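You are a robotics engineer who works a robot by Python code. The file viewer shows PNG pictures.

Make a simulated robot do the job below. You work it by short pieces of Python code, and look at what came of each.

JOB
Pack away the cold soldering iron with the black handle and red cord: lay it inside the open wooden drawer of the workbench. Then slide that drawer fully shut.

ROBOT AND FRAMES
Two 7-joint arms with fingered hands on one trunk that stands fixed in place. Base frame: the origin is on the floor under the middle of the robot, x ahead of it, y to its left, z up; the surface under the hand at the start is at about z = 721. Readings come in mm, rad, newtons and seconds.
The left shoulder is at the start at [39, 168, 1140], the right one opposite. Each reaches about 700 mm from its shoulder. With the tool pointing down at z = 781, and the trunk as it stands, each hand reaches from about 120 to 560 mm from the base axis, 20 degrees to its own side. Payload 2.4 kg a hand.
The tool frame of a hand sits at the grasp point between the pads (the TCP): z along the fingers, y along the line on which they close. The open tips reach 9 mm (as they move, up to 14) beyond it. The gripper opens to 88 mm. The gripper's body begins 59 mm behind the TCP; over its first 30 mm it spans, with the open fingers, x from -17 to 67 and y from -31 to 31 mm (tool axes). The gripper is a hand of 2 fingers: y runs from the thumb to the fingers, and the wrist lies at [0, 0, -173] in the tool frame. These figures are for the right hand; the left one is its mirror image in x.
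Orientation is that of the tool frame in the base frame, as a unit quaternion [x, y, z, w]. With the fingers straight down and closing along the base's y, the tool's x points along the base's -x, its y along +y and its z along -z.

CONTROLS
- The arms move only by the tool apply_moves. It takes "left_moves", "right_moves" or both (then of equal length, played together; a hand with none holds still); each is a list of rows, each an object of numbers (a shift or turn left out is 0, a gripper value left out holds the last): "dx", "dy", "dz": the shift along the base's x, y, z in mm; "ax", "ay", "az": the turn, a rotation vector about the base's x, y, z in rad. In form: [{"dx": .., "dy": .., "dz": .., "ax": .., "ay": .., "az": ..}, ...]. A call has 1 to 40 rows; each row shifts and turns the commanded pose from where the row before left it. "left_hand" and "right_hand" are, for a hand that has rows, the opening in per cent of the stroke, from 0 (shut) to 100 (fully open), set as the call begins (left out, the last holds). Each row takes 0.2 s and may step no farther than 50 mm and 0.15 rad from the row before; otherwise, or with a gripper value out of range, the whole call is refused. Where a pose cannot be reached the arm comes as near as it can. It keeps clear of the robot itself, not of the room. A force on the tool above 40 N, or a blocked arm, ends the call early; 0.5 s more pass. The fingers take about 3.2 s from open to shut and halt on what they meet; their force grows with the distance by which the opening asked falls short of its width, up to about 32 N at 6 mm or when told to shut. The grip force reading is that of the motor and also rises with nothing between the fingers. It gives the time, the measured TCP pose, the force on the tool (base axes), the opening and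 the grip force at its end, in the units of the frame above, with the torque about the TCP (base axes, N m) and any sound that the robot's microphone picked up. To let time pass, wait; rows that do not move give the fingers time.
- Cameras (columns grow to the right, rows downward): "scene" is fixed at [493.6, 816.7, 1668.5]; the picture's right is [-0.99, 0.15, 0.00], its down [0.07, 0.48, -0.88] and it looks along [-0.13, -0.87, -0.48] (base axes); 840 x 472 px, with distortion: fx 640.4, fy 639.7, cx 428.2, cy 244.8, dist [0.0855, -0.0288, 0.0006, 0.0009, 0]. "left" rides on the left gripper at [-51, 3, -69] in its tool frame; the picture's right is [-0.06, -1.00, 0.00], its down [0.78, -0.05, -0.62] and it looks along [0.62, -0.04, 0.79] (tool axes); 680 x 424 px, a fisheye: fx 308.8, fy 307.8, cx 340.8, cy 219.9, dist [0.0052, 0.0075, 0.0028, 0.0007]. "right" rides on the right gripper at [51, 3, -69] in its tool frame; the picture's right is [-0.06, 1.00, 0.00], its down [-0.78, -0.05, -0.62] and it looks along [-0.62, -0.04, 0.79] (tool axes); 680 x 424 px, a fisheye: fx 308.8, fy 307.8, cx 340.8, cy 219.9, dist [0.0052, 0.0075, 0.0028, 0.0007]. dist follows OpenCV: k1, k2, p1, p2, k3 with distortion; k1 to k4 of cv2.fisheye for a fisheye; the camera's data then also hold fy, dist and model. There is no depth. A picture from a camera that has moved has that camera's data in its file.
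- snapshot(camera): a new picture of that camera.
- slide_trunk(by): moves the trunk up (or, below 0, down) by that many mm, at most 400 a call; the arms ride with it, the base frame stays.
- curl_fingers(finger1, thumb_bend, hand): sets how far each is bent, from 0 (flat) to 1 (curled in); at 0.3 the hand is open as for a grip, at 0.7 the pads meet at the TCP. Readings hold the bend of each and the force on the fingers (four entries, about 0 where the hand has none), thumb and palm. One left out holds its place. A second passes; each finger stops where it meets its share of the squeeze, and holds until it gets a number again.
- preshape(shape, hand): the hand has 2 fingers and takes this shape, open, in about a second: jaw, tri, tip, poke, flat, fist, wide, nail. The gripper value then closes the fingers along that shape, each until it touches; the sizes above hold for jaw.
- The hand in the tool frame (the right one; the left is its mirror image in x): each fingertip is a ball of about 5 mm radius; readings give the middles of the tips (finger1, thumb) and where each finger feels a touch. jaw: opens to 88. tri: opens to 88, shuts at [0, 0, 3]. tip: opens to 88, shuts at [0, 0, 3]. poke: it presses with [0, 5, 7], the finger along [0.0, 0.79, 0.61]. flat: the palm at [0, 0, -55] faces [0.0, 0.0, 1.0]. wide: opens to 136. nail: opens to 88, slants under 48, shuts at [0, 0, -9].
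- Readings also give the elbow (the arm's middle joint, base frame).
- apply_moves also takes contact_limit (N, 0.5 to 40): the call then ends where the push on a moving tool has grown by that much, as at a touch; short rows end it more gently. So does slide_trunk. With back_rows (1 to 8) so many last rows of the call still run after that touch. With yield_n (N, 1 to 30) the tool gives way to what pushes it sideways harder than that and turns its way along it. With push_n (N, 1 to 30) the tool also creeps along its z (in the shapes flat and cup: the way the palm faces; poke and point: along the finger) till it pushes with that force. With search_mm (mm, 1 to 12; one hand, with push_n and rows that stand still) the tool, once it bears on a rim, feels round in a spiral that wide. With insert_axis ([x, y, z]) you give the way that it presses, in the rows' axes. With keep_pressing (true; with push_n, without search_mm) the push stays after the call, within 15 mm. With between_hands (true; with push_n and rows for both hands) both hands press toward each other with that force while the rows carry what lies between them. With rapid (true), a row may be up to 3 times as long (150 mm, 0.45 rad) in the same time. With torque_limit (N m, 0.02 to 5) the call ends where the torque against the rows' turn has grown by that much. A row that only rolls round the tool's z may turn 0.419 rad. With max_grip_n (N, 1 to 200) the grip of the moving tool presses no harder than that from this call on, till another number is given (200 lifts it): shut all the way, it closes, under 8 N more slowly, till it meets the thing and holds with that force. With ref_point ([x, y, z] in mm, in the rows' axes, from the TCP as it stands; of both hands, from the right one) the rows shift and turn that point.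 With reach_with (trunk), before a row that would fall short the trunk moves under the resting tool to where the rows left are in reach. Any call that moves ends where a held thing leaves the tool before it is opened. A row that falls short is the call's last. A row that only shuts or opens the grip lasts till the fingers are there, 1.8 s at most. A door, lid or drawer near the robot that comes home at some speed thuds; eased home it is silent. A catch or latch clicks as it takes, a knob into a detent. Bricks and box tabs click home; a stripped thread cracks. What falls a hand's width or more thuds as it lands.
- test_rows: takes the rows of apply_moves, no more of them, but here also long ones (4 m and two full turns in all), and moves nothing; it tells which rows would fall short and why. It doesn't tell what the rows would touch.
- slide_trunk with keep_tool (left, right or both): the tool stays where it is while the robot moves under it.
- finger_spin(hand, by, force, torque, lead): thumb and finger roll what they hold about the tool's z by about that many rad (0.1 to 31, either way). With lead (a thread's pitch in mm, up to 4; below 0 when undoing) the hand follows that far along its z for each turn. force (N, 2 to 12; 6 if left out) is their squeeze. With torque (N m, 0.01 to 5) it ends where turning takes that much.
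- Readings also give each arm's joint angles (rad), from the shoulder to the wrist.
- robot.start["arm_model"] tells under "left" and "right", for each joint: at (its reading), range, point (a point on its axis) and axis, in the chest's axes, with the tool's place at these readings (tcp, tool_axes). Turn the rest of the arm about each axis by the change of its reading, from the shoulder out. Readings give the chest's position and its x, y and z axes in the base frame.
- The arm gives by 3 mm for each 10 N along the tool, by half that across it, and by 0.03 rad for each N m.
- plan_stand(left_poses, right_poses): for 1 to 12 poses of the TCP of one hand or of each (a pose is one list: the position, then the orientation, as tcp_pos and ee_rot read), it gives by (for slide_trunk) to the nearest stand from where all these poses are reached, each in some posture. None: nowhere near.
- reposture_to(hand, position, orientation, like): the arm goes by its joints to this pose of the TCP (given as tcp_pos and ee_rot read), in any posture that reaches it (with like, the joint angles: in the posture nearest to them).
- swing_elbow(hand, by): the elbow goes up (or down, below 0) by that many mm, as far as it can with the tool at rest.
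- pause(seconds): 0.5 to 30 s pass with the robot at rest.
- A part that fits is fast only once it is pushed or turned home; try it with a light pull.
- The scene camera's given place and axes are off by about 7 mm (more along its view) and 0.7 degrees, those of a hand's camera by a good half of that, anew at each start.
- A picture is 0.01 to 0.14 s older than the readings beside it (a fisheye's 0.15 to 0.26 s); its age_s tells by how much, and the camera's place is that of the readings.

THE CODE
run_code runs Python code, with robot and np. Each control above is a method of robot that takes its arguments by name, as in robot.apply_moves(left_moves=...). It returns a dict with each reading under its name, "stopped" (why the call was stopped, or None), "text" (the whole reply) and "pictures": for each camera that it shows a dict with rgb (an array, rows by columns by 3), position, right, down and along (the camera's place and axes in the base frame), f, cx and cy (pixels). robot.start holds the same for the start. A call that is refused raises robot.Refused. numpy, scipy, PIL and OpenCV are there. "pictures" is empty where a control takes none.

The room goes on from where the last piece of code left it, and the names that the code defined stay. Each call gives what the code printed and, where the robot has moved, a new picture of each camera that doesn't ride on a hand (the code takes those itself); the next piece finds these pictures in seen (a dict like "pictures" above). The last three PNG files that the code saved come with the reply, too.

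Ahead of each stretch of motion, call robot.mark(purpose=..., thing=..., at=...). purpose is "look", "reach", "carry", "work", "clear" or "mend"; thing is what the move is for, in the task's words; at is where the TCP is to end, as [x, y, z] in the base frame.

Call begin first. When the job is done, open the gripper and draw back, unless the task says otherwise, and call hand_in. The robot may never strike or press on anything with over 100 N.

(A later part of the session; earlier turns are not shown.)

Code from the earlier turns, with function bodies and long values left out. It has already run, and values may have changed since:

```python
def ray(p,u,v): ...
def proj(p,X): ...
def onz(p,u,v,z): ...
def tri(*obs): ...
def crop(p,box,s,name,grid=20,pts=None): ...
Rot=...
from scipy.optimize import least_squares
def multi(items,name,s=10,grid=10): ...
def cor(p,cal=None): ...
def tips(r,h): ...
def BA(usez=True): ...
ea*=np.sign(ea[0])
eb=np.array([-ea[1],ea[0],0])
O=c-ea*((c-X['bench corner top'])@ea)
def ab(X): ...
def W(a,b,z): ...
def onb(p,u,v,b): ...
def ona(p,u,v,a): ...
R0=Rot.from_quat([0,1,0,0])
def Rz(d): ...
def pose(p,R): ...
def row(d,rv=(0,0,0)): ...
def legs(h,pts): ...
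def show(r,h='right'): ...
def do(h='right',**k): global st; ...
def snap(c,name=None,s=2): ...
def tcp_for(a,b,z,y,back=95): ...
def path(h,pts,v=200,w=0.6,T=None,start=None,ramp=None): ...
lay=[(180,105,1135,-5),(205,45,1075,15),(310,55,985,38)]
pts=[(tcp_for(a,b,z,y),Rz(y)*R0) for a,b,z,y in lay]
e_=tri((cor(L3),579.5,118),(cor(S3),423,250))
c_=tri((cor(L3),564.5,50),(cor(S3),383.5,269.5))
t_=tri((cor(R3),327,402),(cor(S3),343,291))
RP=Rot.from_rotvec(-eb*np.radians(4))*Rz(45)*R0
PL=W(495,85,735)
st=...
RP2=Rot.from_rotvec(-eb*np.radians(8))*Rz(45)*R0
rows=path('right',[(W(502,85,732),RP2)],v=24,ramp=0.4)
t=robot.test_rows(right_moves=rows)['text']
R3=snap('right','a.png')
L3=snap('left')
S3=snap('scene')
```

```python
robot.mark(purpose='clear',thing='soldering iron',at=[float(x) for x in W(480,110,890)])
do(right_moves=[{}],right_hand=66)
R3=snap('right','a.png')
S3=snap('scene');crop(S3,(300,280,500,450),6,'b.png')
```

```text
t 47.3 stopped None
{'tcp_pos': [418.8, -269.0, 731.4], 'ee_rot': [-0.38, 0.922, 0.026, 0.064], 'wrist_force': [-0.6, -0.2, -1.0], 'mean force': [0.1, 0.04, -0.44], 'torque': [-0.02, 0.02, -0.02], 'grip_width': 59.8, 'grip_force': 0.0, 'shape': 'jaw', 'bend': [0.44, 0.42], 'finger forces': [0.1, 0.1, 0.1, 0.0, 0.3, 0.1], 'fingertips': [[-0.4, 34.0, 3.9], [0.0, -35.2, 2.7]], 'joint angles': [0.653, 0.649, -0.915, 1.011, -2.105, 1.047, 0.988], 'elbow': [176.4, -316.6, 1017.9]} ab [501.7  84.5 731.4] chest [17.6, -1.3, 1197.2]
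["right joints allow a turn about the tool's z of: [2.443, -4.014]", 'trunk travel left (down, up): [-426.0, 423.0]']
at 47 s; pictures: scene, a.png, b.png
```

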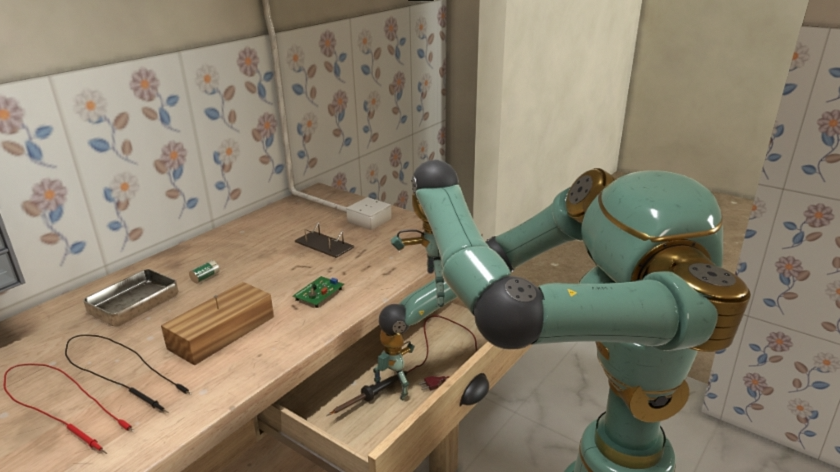

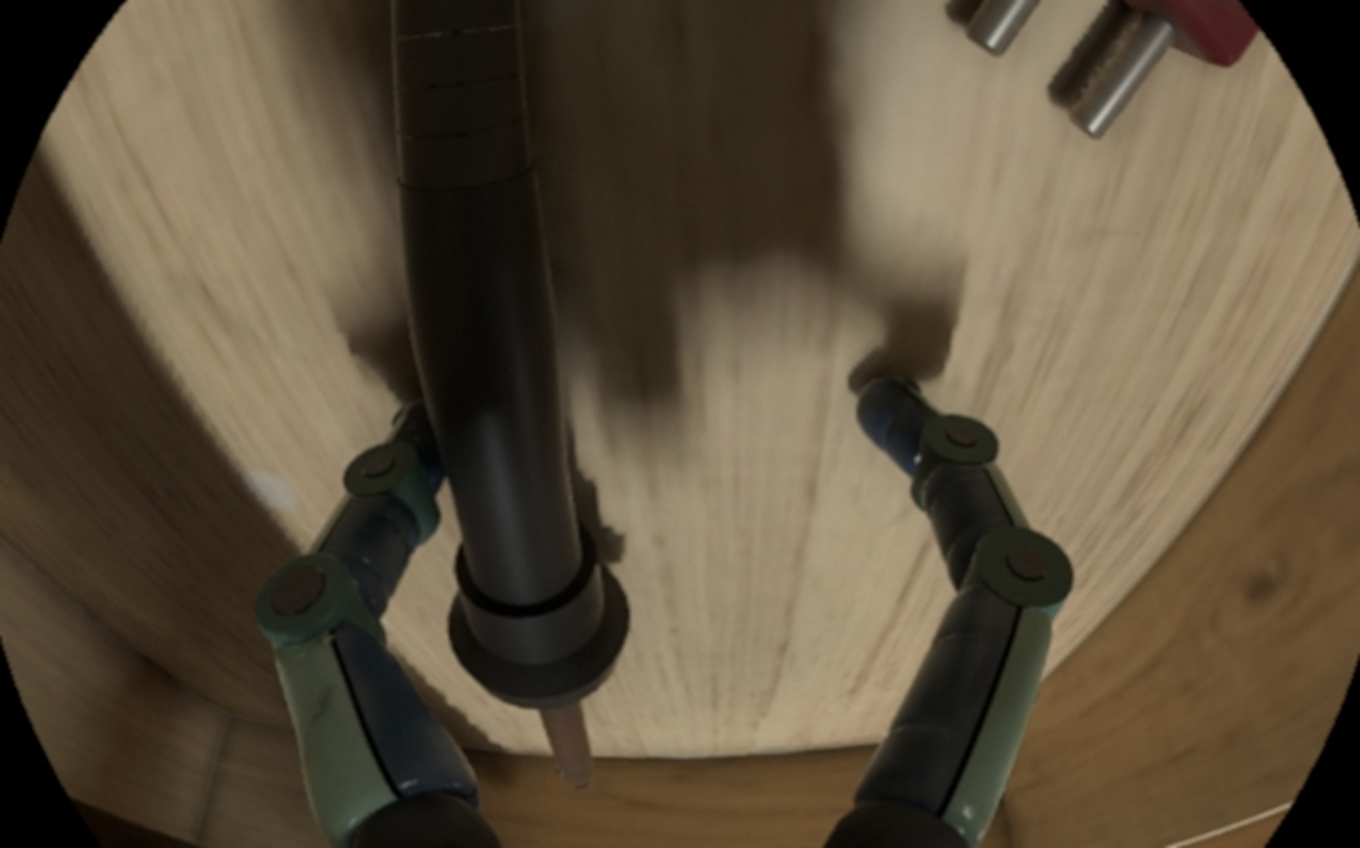

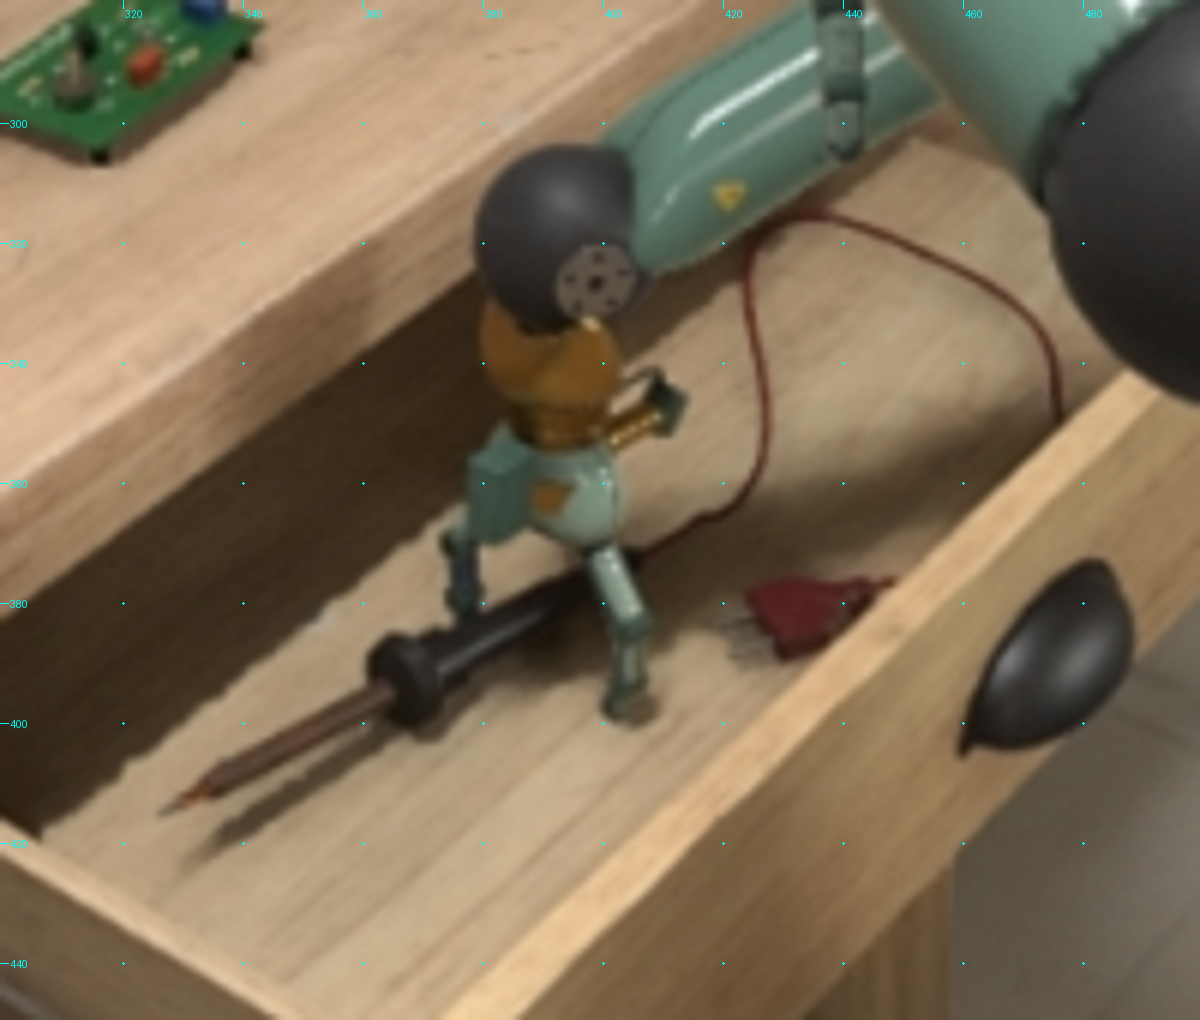

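```python
def Rp(t): return Rot.from_rotvec(-ea*np.radians(t))*Rz(np.degrees(np.arctan2(ea[1],ea[0])))*R0
print(ab(O+100*Rp(65).apply([0,0,1])))
p1=[(W(500,79,760),RP2),(W(470,105,850),Rp(3)),(W(400,170,885),Rp(15))]
p2=[(W(335,265,880),Rp(38)),(W(322,300,830),Rp(55)),(W(322,280,752),Rp(68))]
p3=[(W(322,-65,752),Rp(68))]
print(robot.test_rows(right_moves=legs('right',p1+p2+p3))['text'])
rows=path('right',p1,v=150)
t=robot.test_rows(right_moves=rows)['text'];print(t)
print('back wall',ab(onz(cor(R3),115,358,721)),'front wall',ab(onz(cor(R3),496,364,721)))
if t.startswith('every'):
    robot.mark(purpose='clear',thing='soldering iron',at=[float(x) for x in p1[-1][0]])
    do(right_moves=rows)
R3=snap('right','a.png');L3=snap('left');crop(L3,(380,0,680,280),4,'c.png')
S3=snap('scene');crop(S3,(300,280,500,450),6,'b.png')
```

```text
[ -0.  -90.6 -42.3]
right hand would fall short: row 4, 5, 6, 7 (row 4: joint 4, 5 at its end (1 is at the shoulder); short by 54.0 mm and 0.192 rad; another posture of the arm reaches the last pose; with reach_with the robot looks for a place from which the rows are in reach)
right fingertips at the last pose, as now bent (base frame): [[391.0, -495.0, 719.0], [409.0, -512.0, 783.0]]
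every row is in reach
right fingertips at the last pose, as now bent (base frame): [[264.0, -257.0, 872.0], [311.0, -304.0, 891.0]]
back wall [ 722.8 -182.6  721. ] front wall [723.3 223.6 721. ]
t 50.2 stopped None
{'tcp_pos': [286.5, -278.9, 885.7], 'ee_rot': [-0.378, 0.916, -0.121, 0.05], 'wrist_force': [-0.4, 0.3, -0.6], 'torque': [-0.01, 0.0, 0.02], 'grip_width': 60.4, 'grip_force': 0.1, 'shape': 'jaw', 'bend': [0.44, 0.42], 'finger forces': [0.0, 0.0, 0.0, 0.0, 0.1, 0.0], 'fingertips': [[-0.4, 34.0, 3.9], [0.0, -35.2, 2.7]], 'joint angles': [0.445, 1.3, -0.906, 2.262, -2.358, 1.41, 1.751], 'elbow': [83.2, -424.0, 1115.4]} ab [401.1 170.9 885.7] chest [16.1, -1.3, 1196.8]
["right joints allow a turn about the tool's z of: [2.094, -4.887]", 'trunk travel left (down, up): [-426.0, 423.0]']
at 50 s; pictures: scene, a.png, c.png, b.png
```

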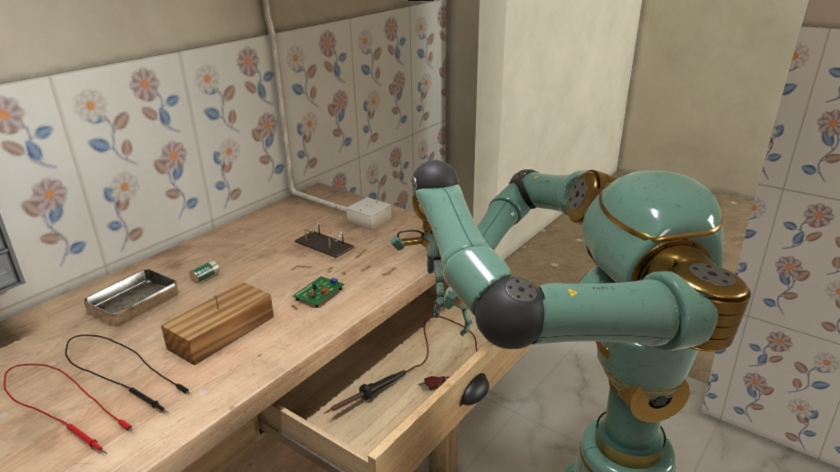

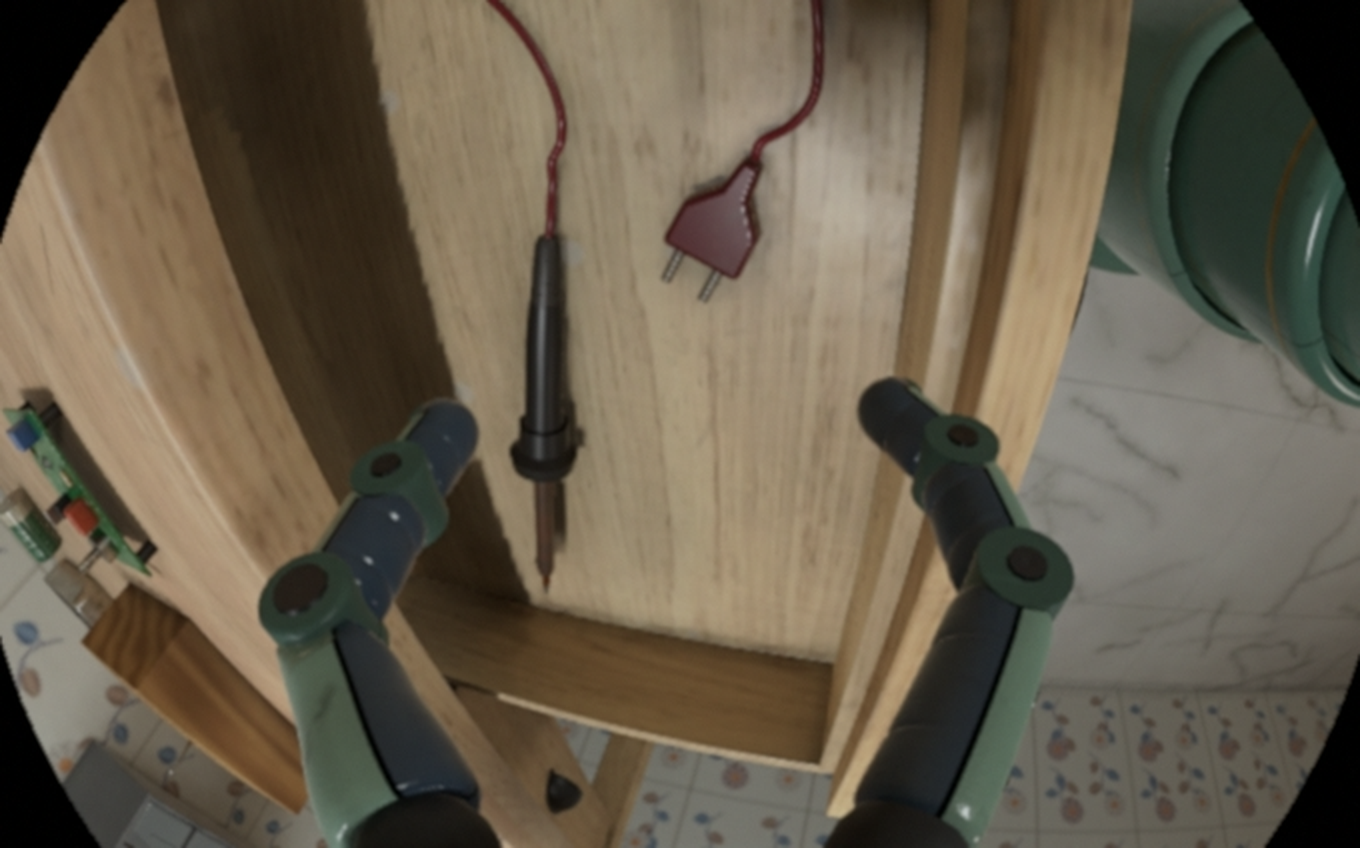

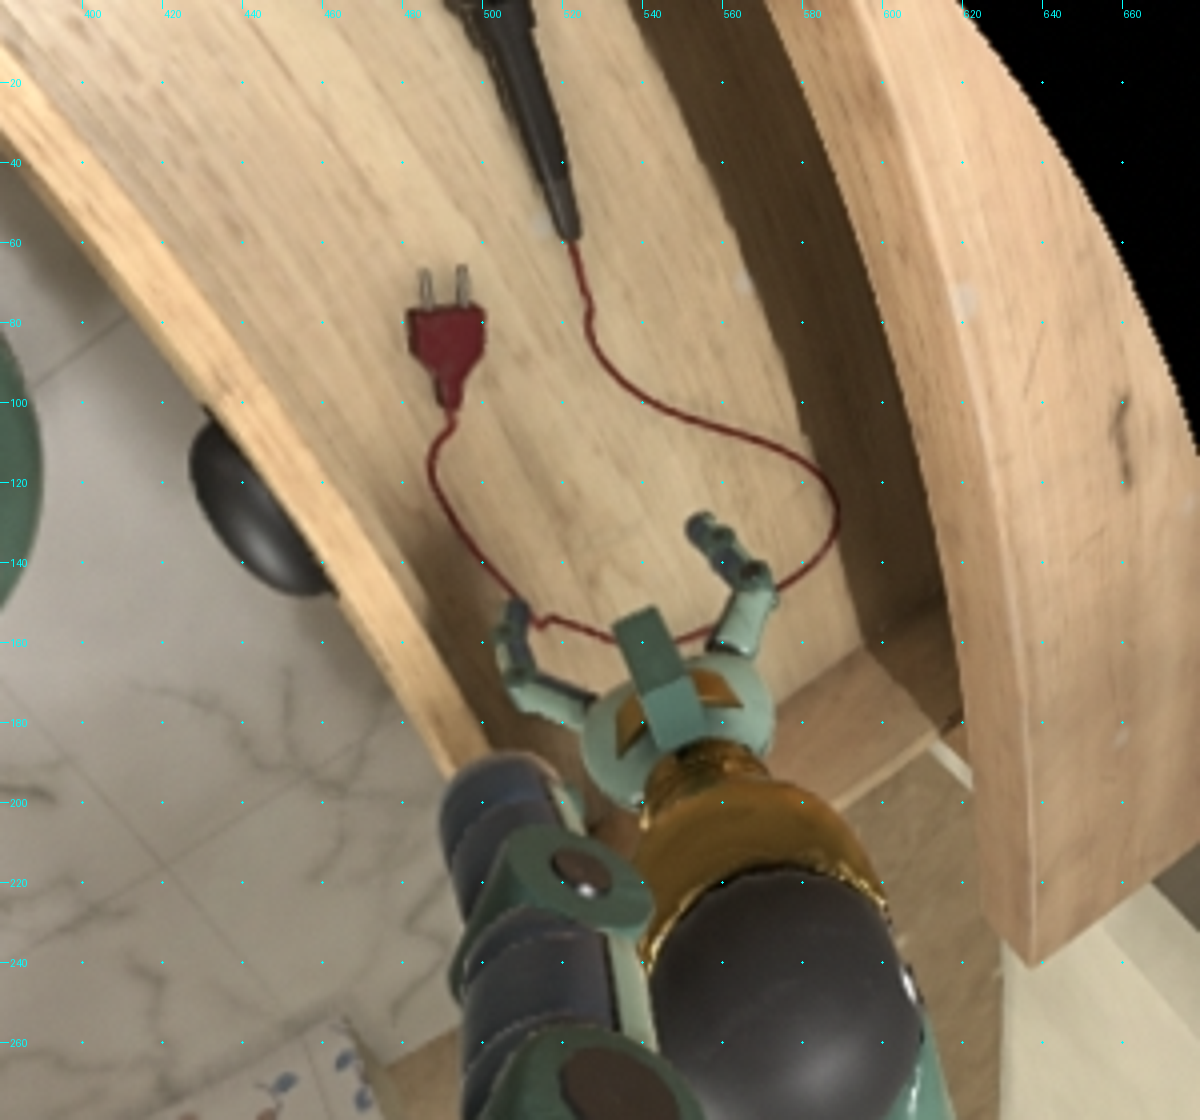

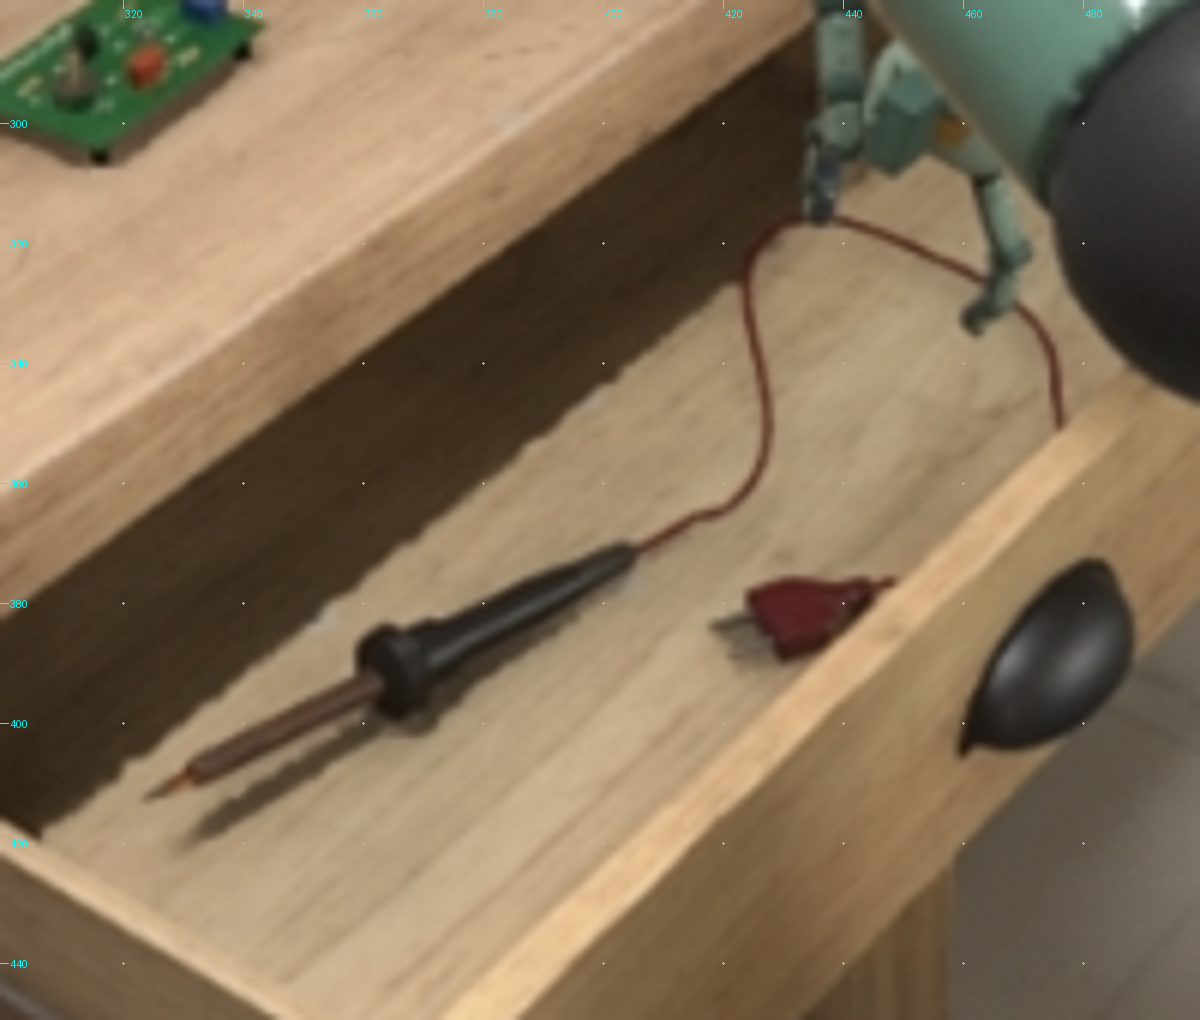

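```python
Lq=np.array([(522,60),(527,80),(530,91),(540,100),(555,106),(570,110),(582,116),(588,125),(588,134),(583,141),(572,147),(558,156),(545,160),(533,160),(517,154)],float)
Sq=np.array([(405,371.5),(415,366),(423,362.5),(427,354),(426.5,343),(424,330),(425,322),(430,317),(437,315.5),(445,317.5),(455,322.5),(465,328),(472,334),(475,342),(476,350)],float)
def dens(Q,n=20): return np.concatenate([np.linspace(a,b,n,endpoint=False) for a,b in zip(Q[:-1],Q[1:])])
Sd=dens(Sq);cL,cS=cor(L3),cor(S3)
for i,q in enumerate(Lq):
    lo,hi=max(0,(i-2)*20),min(len(Sd),(i+2)*20)
    c=min((tri((cL,*q),(cS,*s)) for s in Sd[lo:hi]),key=lambda t:t[1][0]);print(ab(c[0]),c[1][0])
crop(R3,(190,320,350,424),8,'a.png',grid=10)
crop(S3,(170,380,330,472),8,'b.png',grid=10)
def Rq(t,spin=0,side=0): return Rz(side)*Rp(t)*Rot.from_euler('z',spin,degrees=True)
for a in (320,250):
  for t1,t2 in ((0,25),(10,30),(15,45)):
    for spin in (0,45,90):
        pts=[(W(a+20,265,875),Rq(t1,spin*.6)),(W(a,295,845),Rq(t1+5,spin*.8)),(W(a,275,765),Rq(t2,spin)),(W(a,100,760),Rq(60,spin)),(W(a,-65,755),Rq(68,spin))]
        print(a,t1,t2,spin,robot.test_rows(right_moves=legs('right',pts))['text'].split('\n')[0][:170])
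```

```text
[431.9  73.5 730.3] 0.3
[394.7  82.1 729.4] 0.2
[381.6  91.  742.9] 0.1
[383.1  97.1 785.1] 0.0
[390.7  96.4 831.9] 0.1
[314.8  39.1 762.1] 0.0
[258.   -1.4 726.5] 0.1
[232.   -7.6 729.3] 0.0
[208.   -4.1 724.6] 0.2
[197.1  11.4 721.6] 0.2
[216.6  49.3 737.7] 0.2
[200.5  79.6 718.9] 0.0
[212.4 111.2 719.2] 0.0
[303.  157.4 801.2] 0.0
[282.3 166.  739. ] 0.6
320 0 25 0 right hand would fall short: row 3, 4, 5 (row 3: joint 5 at its end (1 is at the shoulder); short by 54.0 mm and 0.244 rad; another posture of the arm reaches the last po
320 0 25 45 right hand would fall short: row 3, 4, 5 (row 3: joint 5 at its end (1 is at the shoulder); short by 57.0 mm and 0.262 rad; another posture of the arm reaches the last po
320 0 25 90 right hand would fall short: row 3, 4, 5 (row 3: joint 5 at its end (1 is at the shoulder); short by 58.0 mm and 0.314 rad; another posture of the arm reaches the last po
320 10 30 0 right hand would fall short: row 1, 2, 3, 4, 5 (row 1: joint 4 at its end (1 is at the shoulder); short by 18.0 mm and 0.017 rad; another posture of the arm reaches the l
320 10 30 45 right hand would fall short: row 1, 2, 3, 4, 5 (row 1: joint 4 at its end (1 is at the shoulder); short by 18.0 mm and 0.07 rad; another posture of the arm reaches the la
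320 10 30 90 right hand would fall short: row 1, 2, 3, 4, 5 (row 1: joint 4 at its end (1 is at the shoulder); short by 17.0 mm and 0.14 rad; another posture of the arm reaches the la
320 15 45 0 right hand would fall short: row 1, 2, 3, 4, 5 (row 1: joint 4 at its end (1 is at the shoulder); short by 29.0 mm and 0.0 rad; another posture of the arm reaches the las
320 15 45 45 right hand would fall short: row 1, 2, 3, 4, 5 (row 1: joint 4 at its end (1 is at the shoulder); short by 29.0 mm and 0.122 rad; another posture of the arm reaches the l
320 15 45 90 right hand would fall short: row 1, 2, 3, 4, 5 (row 1: joint 4 at its end (1 is at the shoulder); short by 28.0 mm and 0.227 rad; another posture of the arm reaches the l
250 0 25 0 right hand would fall short: row 3, 4, 5 (row 3: joint 5 at its end (1 is at the shoulder); short by 44.0 mm and 0.192 rad; another posture of the arm reaches the last po
250 0 25 45 right hand would fall short: row 3, 4, 5 (row 3: joint 5 at its end (1 is at the shoulder); short by 41.0 mm and 0.192 rad; another posture of the arm reaches the last po
250 0 25 90 right hand would fall short: row 3, 4, 5 (row 3: joint 5 at its end (1 is at the shoulder); short by 40.0 mm and 0.227 rad; another posture of the arm reaches the last po
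250 10 30 0 right hand would fall short: row 1, 2, 3, 4, 5 (row 1: joint 4 at its end (1 is at the shoulder); short by 40.0 mm and 0.017 rad; another posture of the arm reaches the l
250 10 30 45 right hand would fall short: row 1, 2, 3, 4, 5 (row 1: joint 4 at its end (1 is at the shoulder); short by 40.0 mm and 0.122 rad; another posture of the arm reaches the l
250 10 30 90 right hand would fall short: row 1, 2, 3, 4, 5 (row 1: joint 4 at its end (1 is at the shoulder); short by 42.0 mm and 0.244 rad; another posture of the arm reaches the l
250 15 45 0 right hand would fall short: row 1, 2, 3, 4, 5 (row 1: joint 4 at its end (1 is at the shoulder); short by 59.0 mm and 0.0 rad; another posture of the arm reaches the las
250 15 45 45 right hand would fall short: row 1, 2, 3, 4, 5 (row 1: joint 4 at its end (1 is at the shoulder); short by 59.0 mm and 0.175 rad; another posture of the arm reaches the l
250 15 45 90 right hand would fall short: row 1, 2, 3, 4, 5 (row 1: joint 4 at its end (1 is at the shoulder); short by 58.0 mm and 0.332 rad; another posture of the arm reaches the l
at 50 s; pictures: scene, a.png, b.png
```

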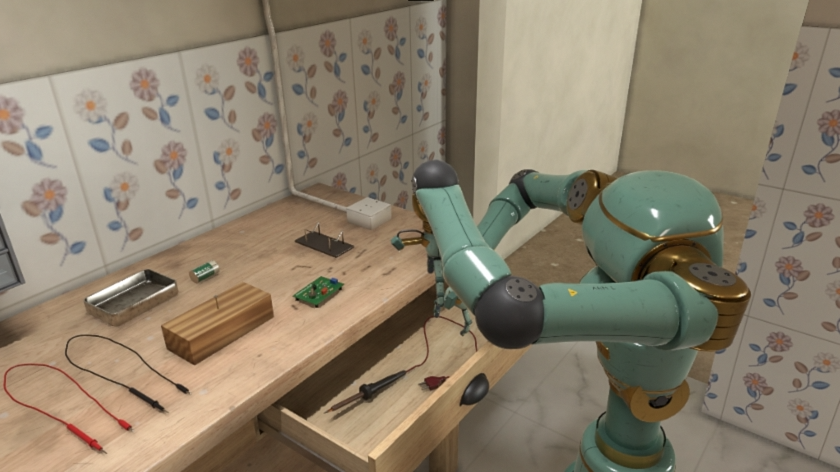

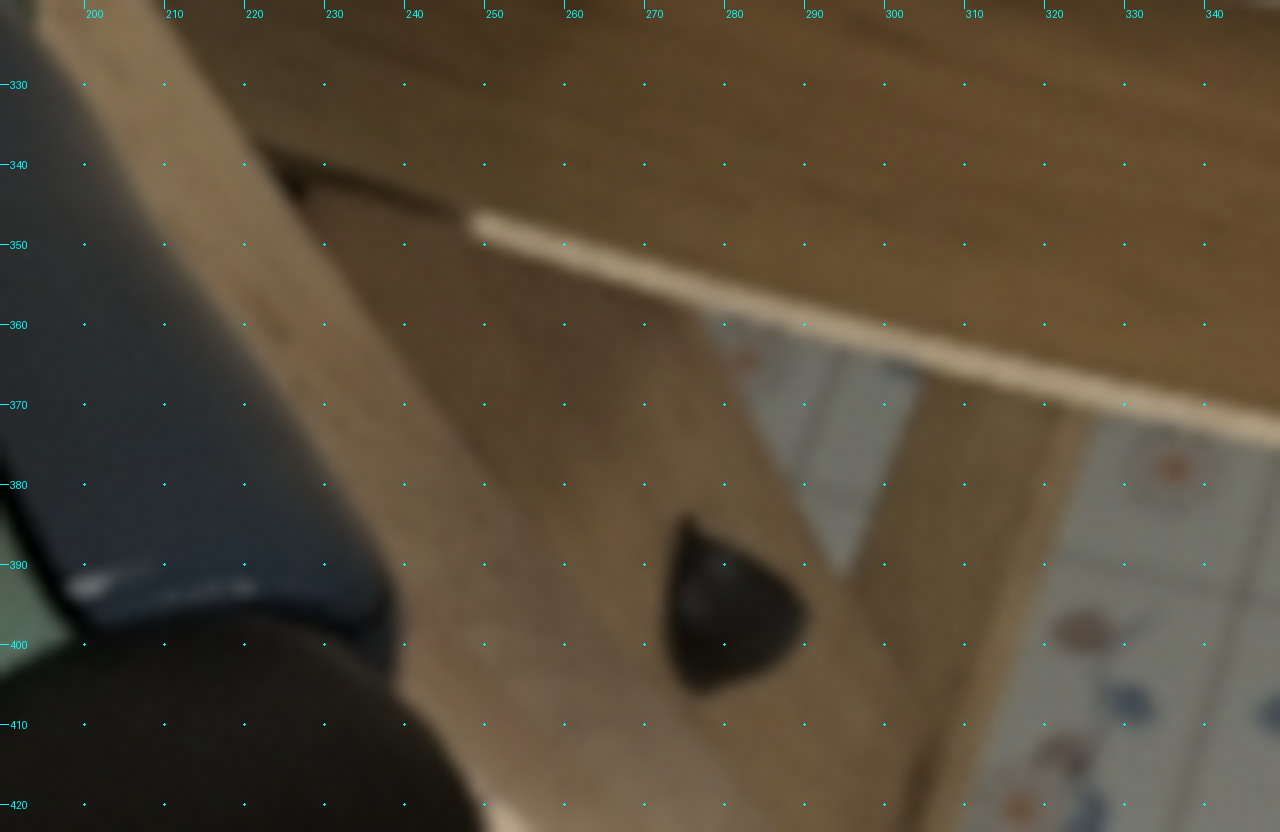

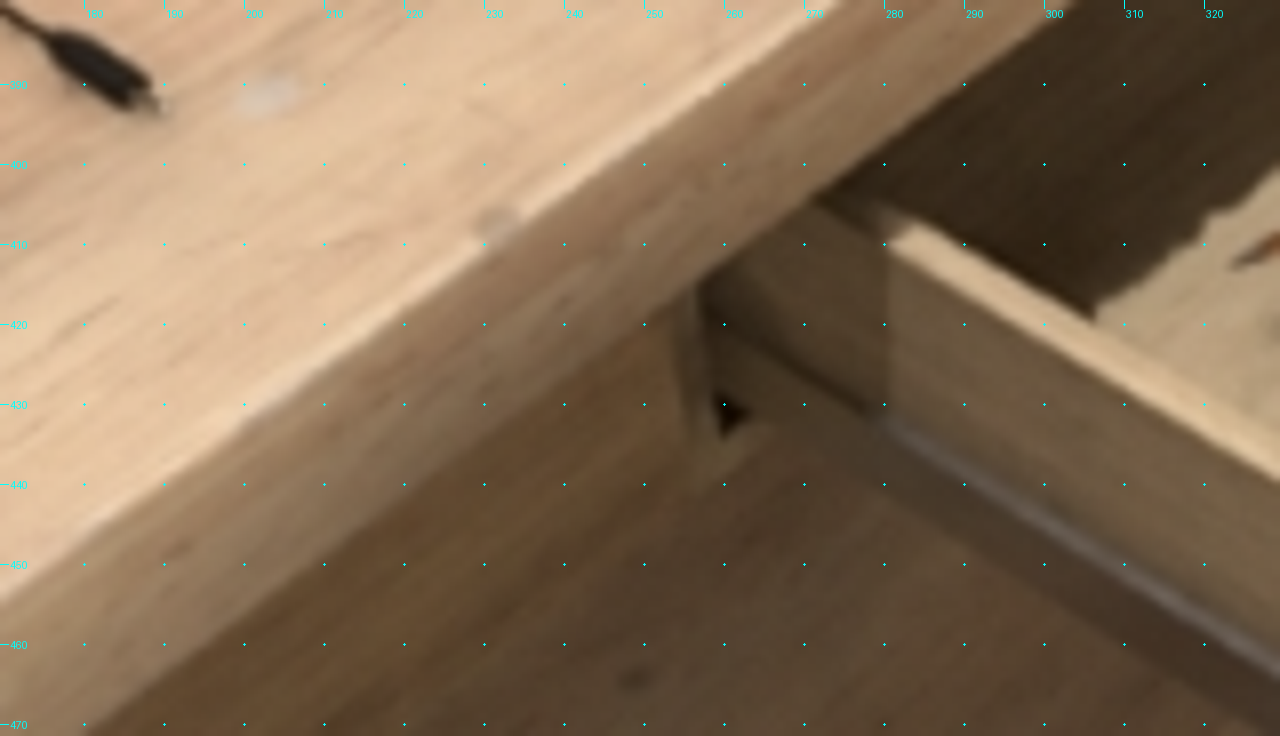

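```python
cR=cor(R3)
for q in [(246,0),(262,16),(275,38),(281,60)]:
    c=min((tri((cR,*q),(cS,*s)) for s in Sd[:120]),key=lambda t:t[1][0]);print('cord',ab(c[0]),c[1][0])
print('neighbour',ab(onz(cR,227,344,803)),ab(ona(cR,227,344,745)),ab(onz(cR,277,359,705)),ab(onz(cR,294,392,705)),ab(onz(cS,256,441,705)),ab(onz(cS,215,471,705)))
print('front bottom',ab(onb(cor(seen['scene']|{'cam':'scene'}),470,409,246)))
AM=robot.start['arm_model']['right']
def FK(q,r=None):
    r=r or st
    C=np.array(r['chest axes']).T;c0=np.array(r['chest position'])
    R=np.eye(3);t=np.zeros(3);pts=[]
    for i in range(7):
        p=np.array(AM['point'][i]);pts.append(c0+C@(R@p+t))
        Ri=Rot.from_rotvec(np.array(AM['axis'][i])*(q[i]-AM['at'][i])).as_matrix()
        t=t+R@(p-Ri@p);R=R@Ri
    return c0+C@(R@np.array(AM['tcp'])+t),C@R@np.array(AM['tool_axes']).T,pts
q0=np.array(st['right_joint angles']);p_,R_,pts_=FK(q0);print(p_,Rot.from_matrix(R_).as_quat(),pts_[3],ab(pts_[5]),ab(pts_[1]))
import time,itertools
t0=time.time()
for a in (340,520):
  for side in (-20,-40,-60):
    for t2 in (10,25):
      for tend in (60,75):
        spin=0
        pts=[(W(a,265,875),Rq(0,spin,side*.6)),(W(a,300,845),Rq(5,spin,side*.8)),(W(a,280,775),Rq(t2,spin,side)),(W(a,100,765),Rq(45,spin,side)),(W(a,-50,755),Rq(tend,spin,side))]
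        print(a,side,t2,tend,robot.test_rows(right_moves=legs('right',pts))['text'].split('\n')[0][:150])
print(time.time()-t0)
```

```text
cord [319.5   6.8 636.2] 0.1
cord [341.8  49.  682.4] 0.0
cord [363.   71.9 709. ] 0.8
cord [380.   84.  726.1] 0.2
neighbour [725.4 -37.3 803. ] [745.  -49.2 795.4] [972.7 -55.6 705. ] [1194.1  -57.5  705. ] [753.1 -59.1 705. ] [848.4 -63.  705. ]
front bottom [430.1 246.  710.4]
[ 281.948 -277.378  885.857] [-0.378  0.916 -0.122  0.051] [  83.637 -422.3   1116.422] [ 399.1  220.6 1052.9] [ 300.   429.2 1196. ]
340 -20 10 60 every row is in reach
340 -20 10 75 every row is in reach
340 -20 25 60 every row is in reach
340 -20 25 75 every row is in reach
340 -40 10 60 every row is in reach
340 -40 10 75 right hand would fall short: row 5 (row 5: the arm is stretched; short by 23.0 mm and 0.07 rad; the last pose is in reach with the trunk moved by -100
340 -40 25 60 every row is in reach
340 -40 25 75 right hand would fall short: row 5 (row 5: the arm is stretched; short by 23.0 mm and 0.07 rad; the last pose is in reach with the trunk moved by -100
340 -60 10 60 right hand would fall short: row 5 (row 5: the arm is stretched; short by 43.0 mm and 0.07 rad; the last pose is in reach with the trunk moved by -150
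340 -60 10 75 right hand would fall short: row 5 (row 5: the arm is stretched; short by 60.0 mm and 0.209 rad; the last pose is in reach with the trunk moved by -15
340 -60 25 60 right hand would fall short: row 5 (row 5: the arm is stretched; short by 43.0 mm and 0.07 rad; the last pose is in reach with the trunk moved by -150
340 -60 25 75 right hand would fall short: row 5 (row 5: the arm is stretched; short by 60.0 mm and 0.209 rad; the last pose is in reach with the trunk moved by -15
520 -20 10 60 right hand would fall short: row 5 (row 5: the arm is stretched; short by 46.0 mm and 0.087 rad; the last pose is in reach with the trunk moved by -15
520 -20 10 75 right hand would fall short: row 5 (row 5: the arm is stretched; short by 61.0 mm and 0.192 rad; the last pose is in reach with the trunk moved by -15
520 -20 25 60 right hand would fall short: row 5 (row 5: the arm is stretched; short by 46.0 mm and 0.087 rad; the last pose is in reach with the trunk moved by -15
520 -20 25 75 right hand would fall short: row 5 (row 5: the arm is stretched; short by 61.0 mm and 0.192 rad; the last pose is in reach with the trunk moved by -15
520 -40 10 60 right hand would fall short: row 5 (row 5: the arm is stretched; short by 96.0 mm and 0.157 rad; the last pose is in reach with the trunk moved by -20
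520 -40 10 75 right hand would fall short: row 5 (row 5: the arm is stretched; short by 106.0 mm and 0.367 rad; the last pose is in reach with the trunk moved by -2
520 -40 25 60 right hand would fall short: row 5 (row 5: the arm is stretched; short by 95.0 mm and 0.157 rad; the last pose is in reach with the trunk moved by -20
520 -40 25 75 right hand would fall short: row 5 (row 5: the arm is stretched; short by 105.0 mm and 0.367 rad; the last pose is in reach with the trunk moved by -2
520 -60 10 60 right hand would fall short: row 5 (row 5: the arm is stretched; short by 146.0 mm and 0.244 rad; the last pose is in reach with the trunk moved by -3
520 -60 10 75 right hand would fall short: row 5 (row 5: the arm is stretched; short by 147.0 mm and 0.524 rad; the last pose is in reach with the trunk moved by -3
520 -60 25 60 right hand would fall short: row 5 (row 5: the arm is stretched; short by 145.0 mm and 0.244 rad; the last pose is in reach with the trunk moved by -3
520 -60 25 75 right hand would fall short: row 5 (row 5: the arm is stretched; short by 146.0 mm and 0.506 rad; the last pose is in reach with the trunk moved by -3
20.20774269104004
at 50 s; pictures: scene
```

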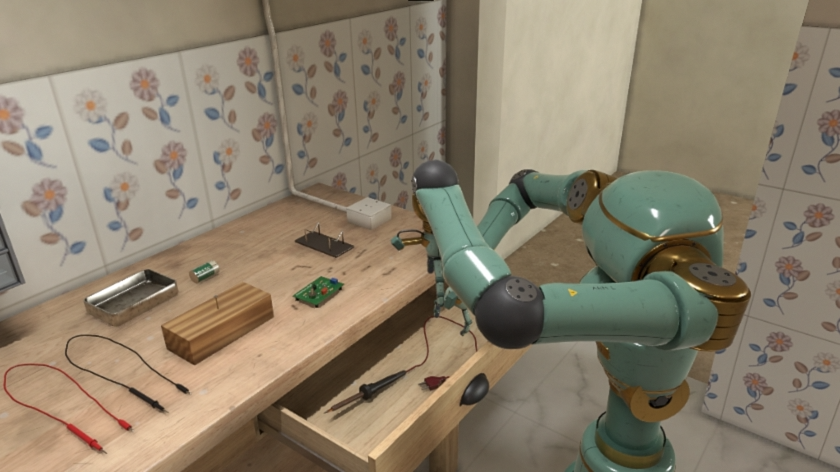

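```python
for z in (724,740,760,790):
    A=np.array([ab(onz(cL,*q,z)) for q in dens(Lq[:8])])
    print(z,[round(float(np.linalg.norm(A-ab(onz(cR,*q,z)),axis=1).min()),1) for q in [(246,0),(262,16),(275,38),(281,60)]],[round(float(np.linalg.norm(A-ab(onz(cS,*q,z)),axis=1).min()),1) for q in Sq[2:7]])
for a in (325,):
  for side in (-15,-25,-35):
    for t2 in (35,50,65):
      for spin in (0,):
        pts=[(W(a+15,265,880),Rq(0,spin,side*.6)),(W(a,305,850),Rq(8,spin,side*.8)),(W(a,300,800),Rq(t2*.55,spin,side)),(W(a,278,755),Rq(t2,spin,side)),(W(a,100,752),Rq(max(t2,60),spin,side)),(W(a,-50,748),Rq(72,spin,max(side,-20)))]
        print(a,side,t2,spin,robot.test_rows(right_moves=legs('right',pts))['text'].split('\n')[0][:150])
```

```text
724 [0.6, 1.1, 0.6, 1.0] [0.4, 3.2, 2.6, 2.5, 4.3]
740 [7.7, 7.4, 5.7, 1.8] [6.8, 0.6, 2.0, 1.5, 1.0]
760 [18.0, 17.8, 13.3, 9.5] [15.7, 4.2, 1.5, 0.6, 2.7]
790 [34.3, 33.3, 29.5, 22.8] [29.5, 13.7, 0.4, 0.7, 4.4]
325 -15 35 0 right hand would fall short: row 2, 3, 4, 5, 6 (row 2: joint 4 at its end (1 is at the shoulder); short by 39.0 mm and 0.105 rad; another posture of t
325 -15 50 0 right hand would fall short: row 2, 3, 4, 5, 6 (row 2: joint 4 at its end (1 is at the shoulder); short by 39.0 mm and 0.105 rad; another posture of t
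325 -15 65 0 right hand would fall short: row 2, 3, 4, 5, 6 (row 2: joint 4 at its end (1 is at the shoulder); short by 39.0 mm and 0.105 rad; another posture of t
325 -25 35 0 right hand would fall short: row 2, 4 (row 2: joint 4 at its end (1 is at the shoulder); short by 39.0 mm and 0.122 rad; another posture of the arm re
325 -25 50 0 right hand would fall short: row 2, 3, 4, 5 (row 2: joint 4 at its end (1 is at the shoulder); short by 39.0 mm and 0.122 rad; another posture of the 
325 -25 65 0 right hand would fall short: row 2, 3, 4, 5 (row 2: joint 4 at its end (1 is at the shoulder); short by 39.0 mm and 0.122 rad; another posture of the 
325 -35 35 0 right hand would fall short: row 2 (row 2: joint 4 at its end (1 is at the shoulder); short by 35.0 mm and 0.122 rad; another posture of the arm reach
325 -35 50 0 right hand would fall short: row 2, 4 (row 2: joint 4 at its end (1 is at the shoulder); short by 35.0 mm and 0.122 rad; another posture of the arm re
325 -35 65 0 right hand would fall short: row 2, 3, 4, 5 (row 2: joint 4 at its end (1 is at the shoulder); short by 35.0 mm and 0.122 rad; another posture of the
at 50 s; pictures: scene
```

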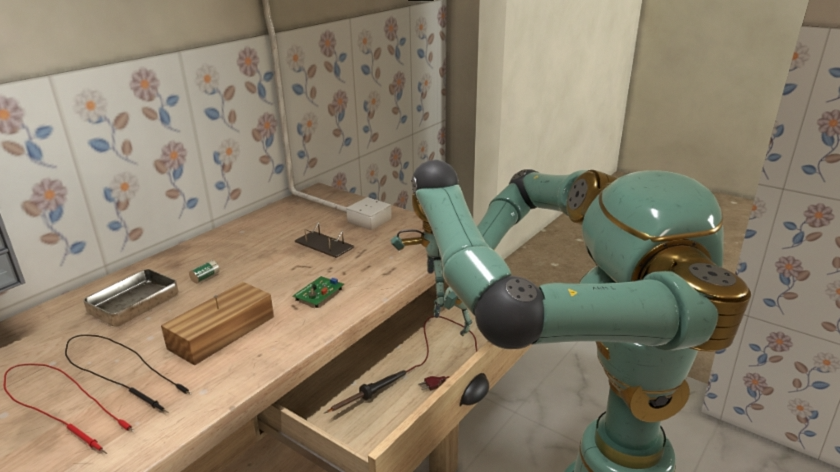

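```python
def plan(a,side,t2,spin=0):
    A=[(W(385,245,868),Rq(2,spin*.5,side*.5)),(W(365,292,842),Rq(0,spin*.8,side*.85)),(W(a+8,295,795),Rq(t2*.45,spin,side)),(W(a,278,755),Rq(t2,spin,side))]
    B=[(W(a,215,755),Rq(t2+5,spin,side)),(W(a,100,752),Rq(52,spin,side)),(W(a,10,748),Rq(68,spin,-22)),(W(a,-50,748),Rq(70,spin,-22))]
    return A,B
for side in (-25,-32):
  for t2 in (25,32):
    A,B=plan(325,side,t2)
    r1=path('right',A,v=140);r2=path('right',B,v=110,start=A[-1])
    print(side,t2,len(r1),len(r2),robot.test_rows(right_moves=r1+r2)['text'].split('\n')[0][:200])
rng=np.array(AM['range'])
def IK(p,Q,qs):
    Rm=Q.as_matrix()
    def f(q):
        pp,RR,_=FK(q);m=np.minimum(q-rng[:,0],rng[:,1]-q)
        return np.r_[pp-p,200*Rot.from_matrix(RR@Rm.T).as_rotvec(),1.0*(q-qs),3*np.maximum(0,.35-m)]
    s=least_squares(f,np.clip(qs,rng[:,0]+1e-3,rng[:,1]-1e-3),bounds=(rng[:,0],rng[:,1]));return s.x,np.linalg.norm(s.fun[:6])
A,B=plan(325,-30,30);q=q0
for p,Q in A+B:
    q,e=IK(p,Q,q);pts_=FK(q)[2];print(ab(p),q,round(e,2),'elbow',ab(pts_[3]),'wrist',ab(pts_[5]))
```

```text
-25 25 14 20 every row is in reach
-25 32 15 20 right hand would fall short: row 13 (row 13: joint 5, 7 at its end (1 is at the shoulder); short by 7.0 mm and 0.052 rad; another posture of the arm reaches the last pose; with reach_with the robot lo
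-32 25 15 20 every row is in reach
-32 32 15 20 every row is in reach
[385. 245. 868.] [ 0.338  1.312 -0.917  2.35  -2.231  1.355  2.065] 0.01 elbow [ 148.5  218.9 1114.1] wrist [ 386.6  250.8 1041. ]
[365. 292. 842.] [ 0.18   1.303 -0.979  2.418 -2.413  1.284  2.362] 0.01 elbow [ 139.1  229.8 1105.3] wrist [ 365.   292.  1015.1]
[333. 295. 795.] [ 0.144  1.188 -1.184  2.321 -2.795  1.413  2.579] 0.03 elbow [ 144.7  243.  1073. ] wrist [353.2 330.  963.3]
[325. 278. 755.] [ 0.756  0.96  -2.013  2.092 -2.862  1.548  2.97 ] 0.1 elbow [ 227.5  208.6 1054.7] wrist [368.3 352.9 904.9]
[325. 215. 755.] [ 0.811  1.015 -1.959  1.968 -2.826  1.481  2.834] 0.03 elbow [ 221.9  201.6 1069.6] wrist [374.7 301.  896.8]
[325. 100. 752.] [ 1.005  0.88  -2.143  1.559 -2.761  1.421  2.783] 0.02 elbow [ 266.7  188.8 1073.6] wrist [393.2 218.1 858.6]
[325.  10. 748.] [ 0.985  0.683 -2.32   1.059 -2.83   1.273  2.794] 0.02 elbow [ 309.   201.1 1048.4] wrist [385.1 158.8 812.8]
[325. -50. 748.] [ 0.886  0.531 -2.337  0.534 -2.706  0.963  2.678] 0.01 elbow [ 333.6  226.2 1018.4] wrist [385.9 100.8 807.2]
at 50 s; pictures: scene
```

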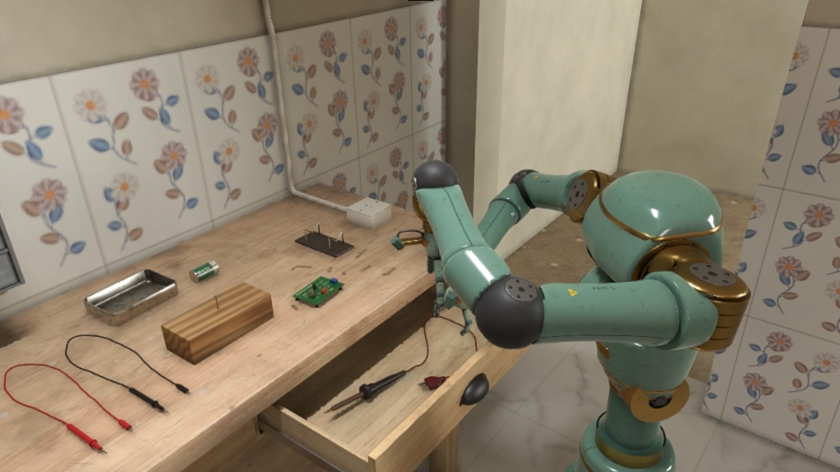

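```python
side=-32;spin=-20
A=[(W(387,245,870),Rq(2,spin*.5,side*.5)),(W(368,293,843),Rq(0,spin*.85,side*.85)),(W(336,298,795),Rq(11,spin,side)),(W(325,286,755),Rq(25,spin,side))]
B=[(W(325,215,755),Rq(31,spin,side)),(W(325,105,752),Rq(52,spin,side)),(W(325,0,748),Rq(68,-12,-24))]
r1=path('right',A,v=130);r2=path('right',B+[(W(325,-50,748),Rq(68,-12,-24))],v=100,start=A[-1])
t=robot.test_rows(right_moves=r1+r2)['text'];print(len(r1),len(r2),t)
if t.startswith('every'):
    robot.mark(purpose='reach',thing='drawer',at=[float(x) for x in A[-1][0]])
    do(right_moves=r1,right_hand=0)
    R4=snap('right','a.png');L4=snap('left');crop(L4,(330,0,680,300),3,'c.png')
    S4=snap('scene');crop(S4,(360,280,560,450),6,'b.png')
```

```text
15 22 every row is in reach
right fingertips at the last pose, as now bent (base frame): [[380.0, -484.0, 715.0], [402.0, -502.0, 778.0]]
t 53.7 stopped None
{'tcp_pos': [150.4, -251.1, 755.1], 'ee_rot': [-0.278, 0.936, -0.216, -0.013], 'wrist_force': [0.9, 2.2, -0.4], 'torque': [0.01, -0.01, 0.0], 'grip_width': 0.2, 'grip_force': 3.3, 'shape': 'jaw', 'bend': [0.72, 0.7], 'finger forces': [0.0, 0.0, 0.0, 0.1, 0.1, 0.0], 'fingertips': [[-0.4, 2.1, 4.0], [0.4, -5.2, 3.4]], 'joint angles': [0.703, 1.009, -1.948, 2.128, -2.862, 1.482, 2.611], 'elbow': [126.1, -381.3, 1057.7]} ab [324.4 286.7 755.1] chest [16.0, -1.1, 1196.6]
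["right joints allow a turn about the tool's z of: [0.349, -5.934]", 'trunk travel left (down, up): [-426.0, 423.0]']
at 54 s; pictures: scene, a.png, c.png, b.png
```

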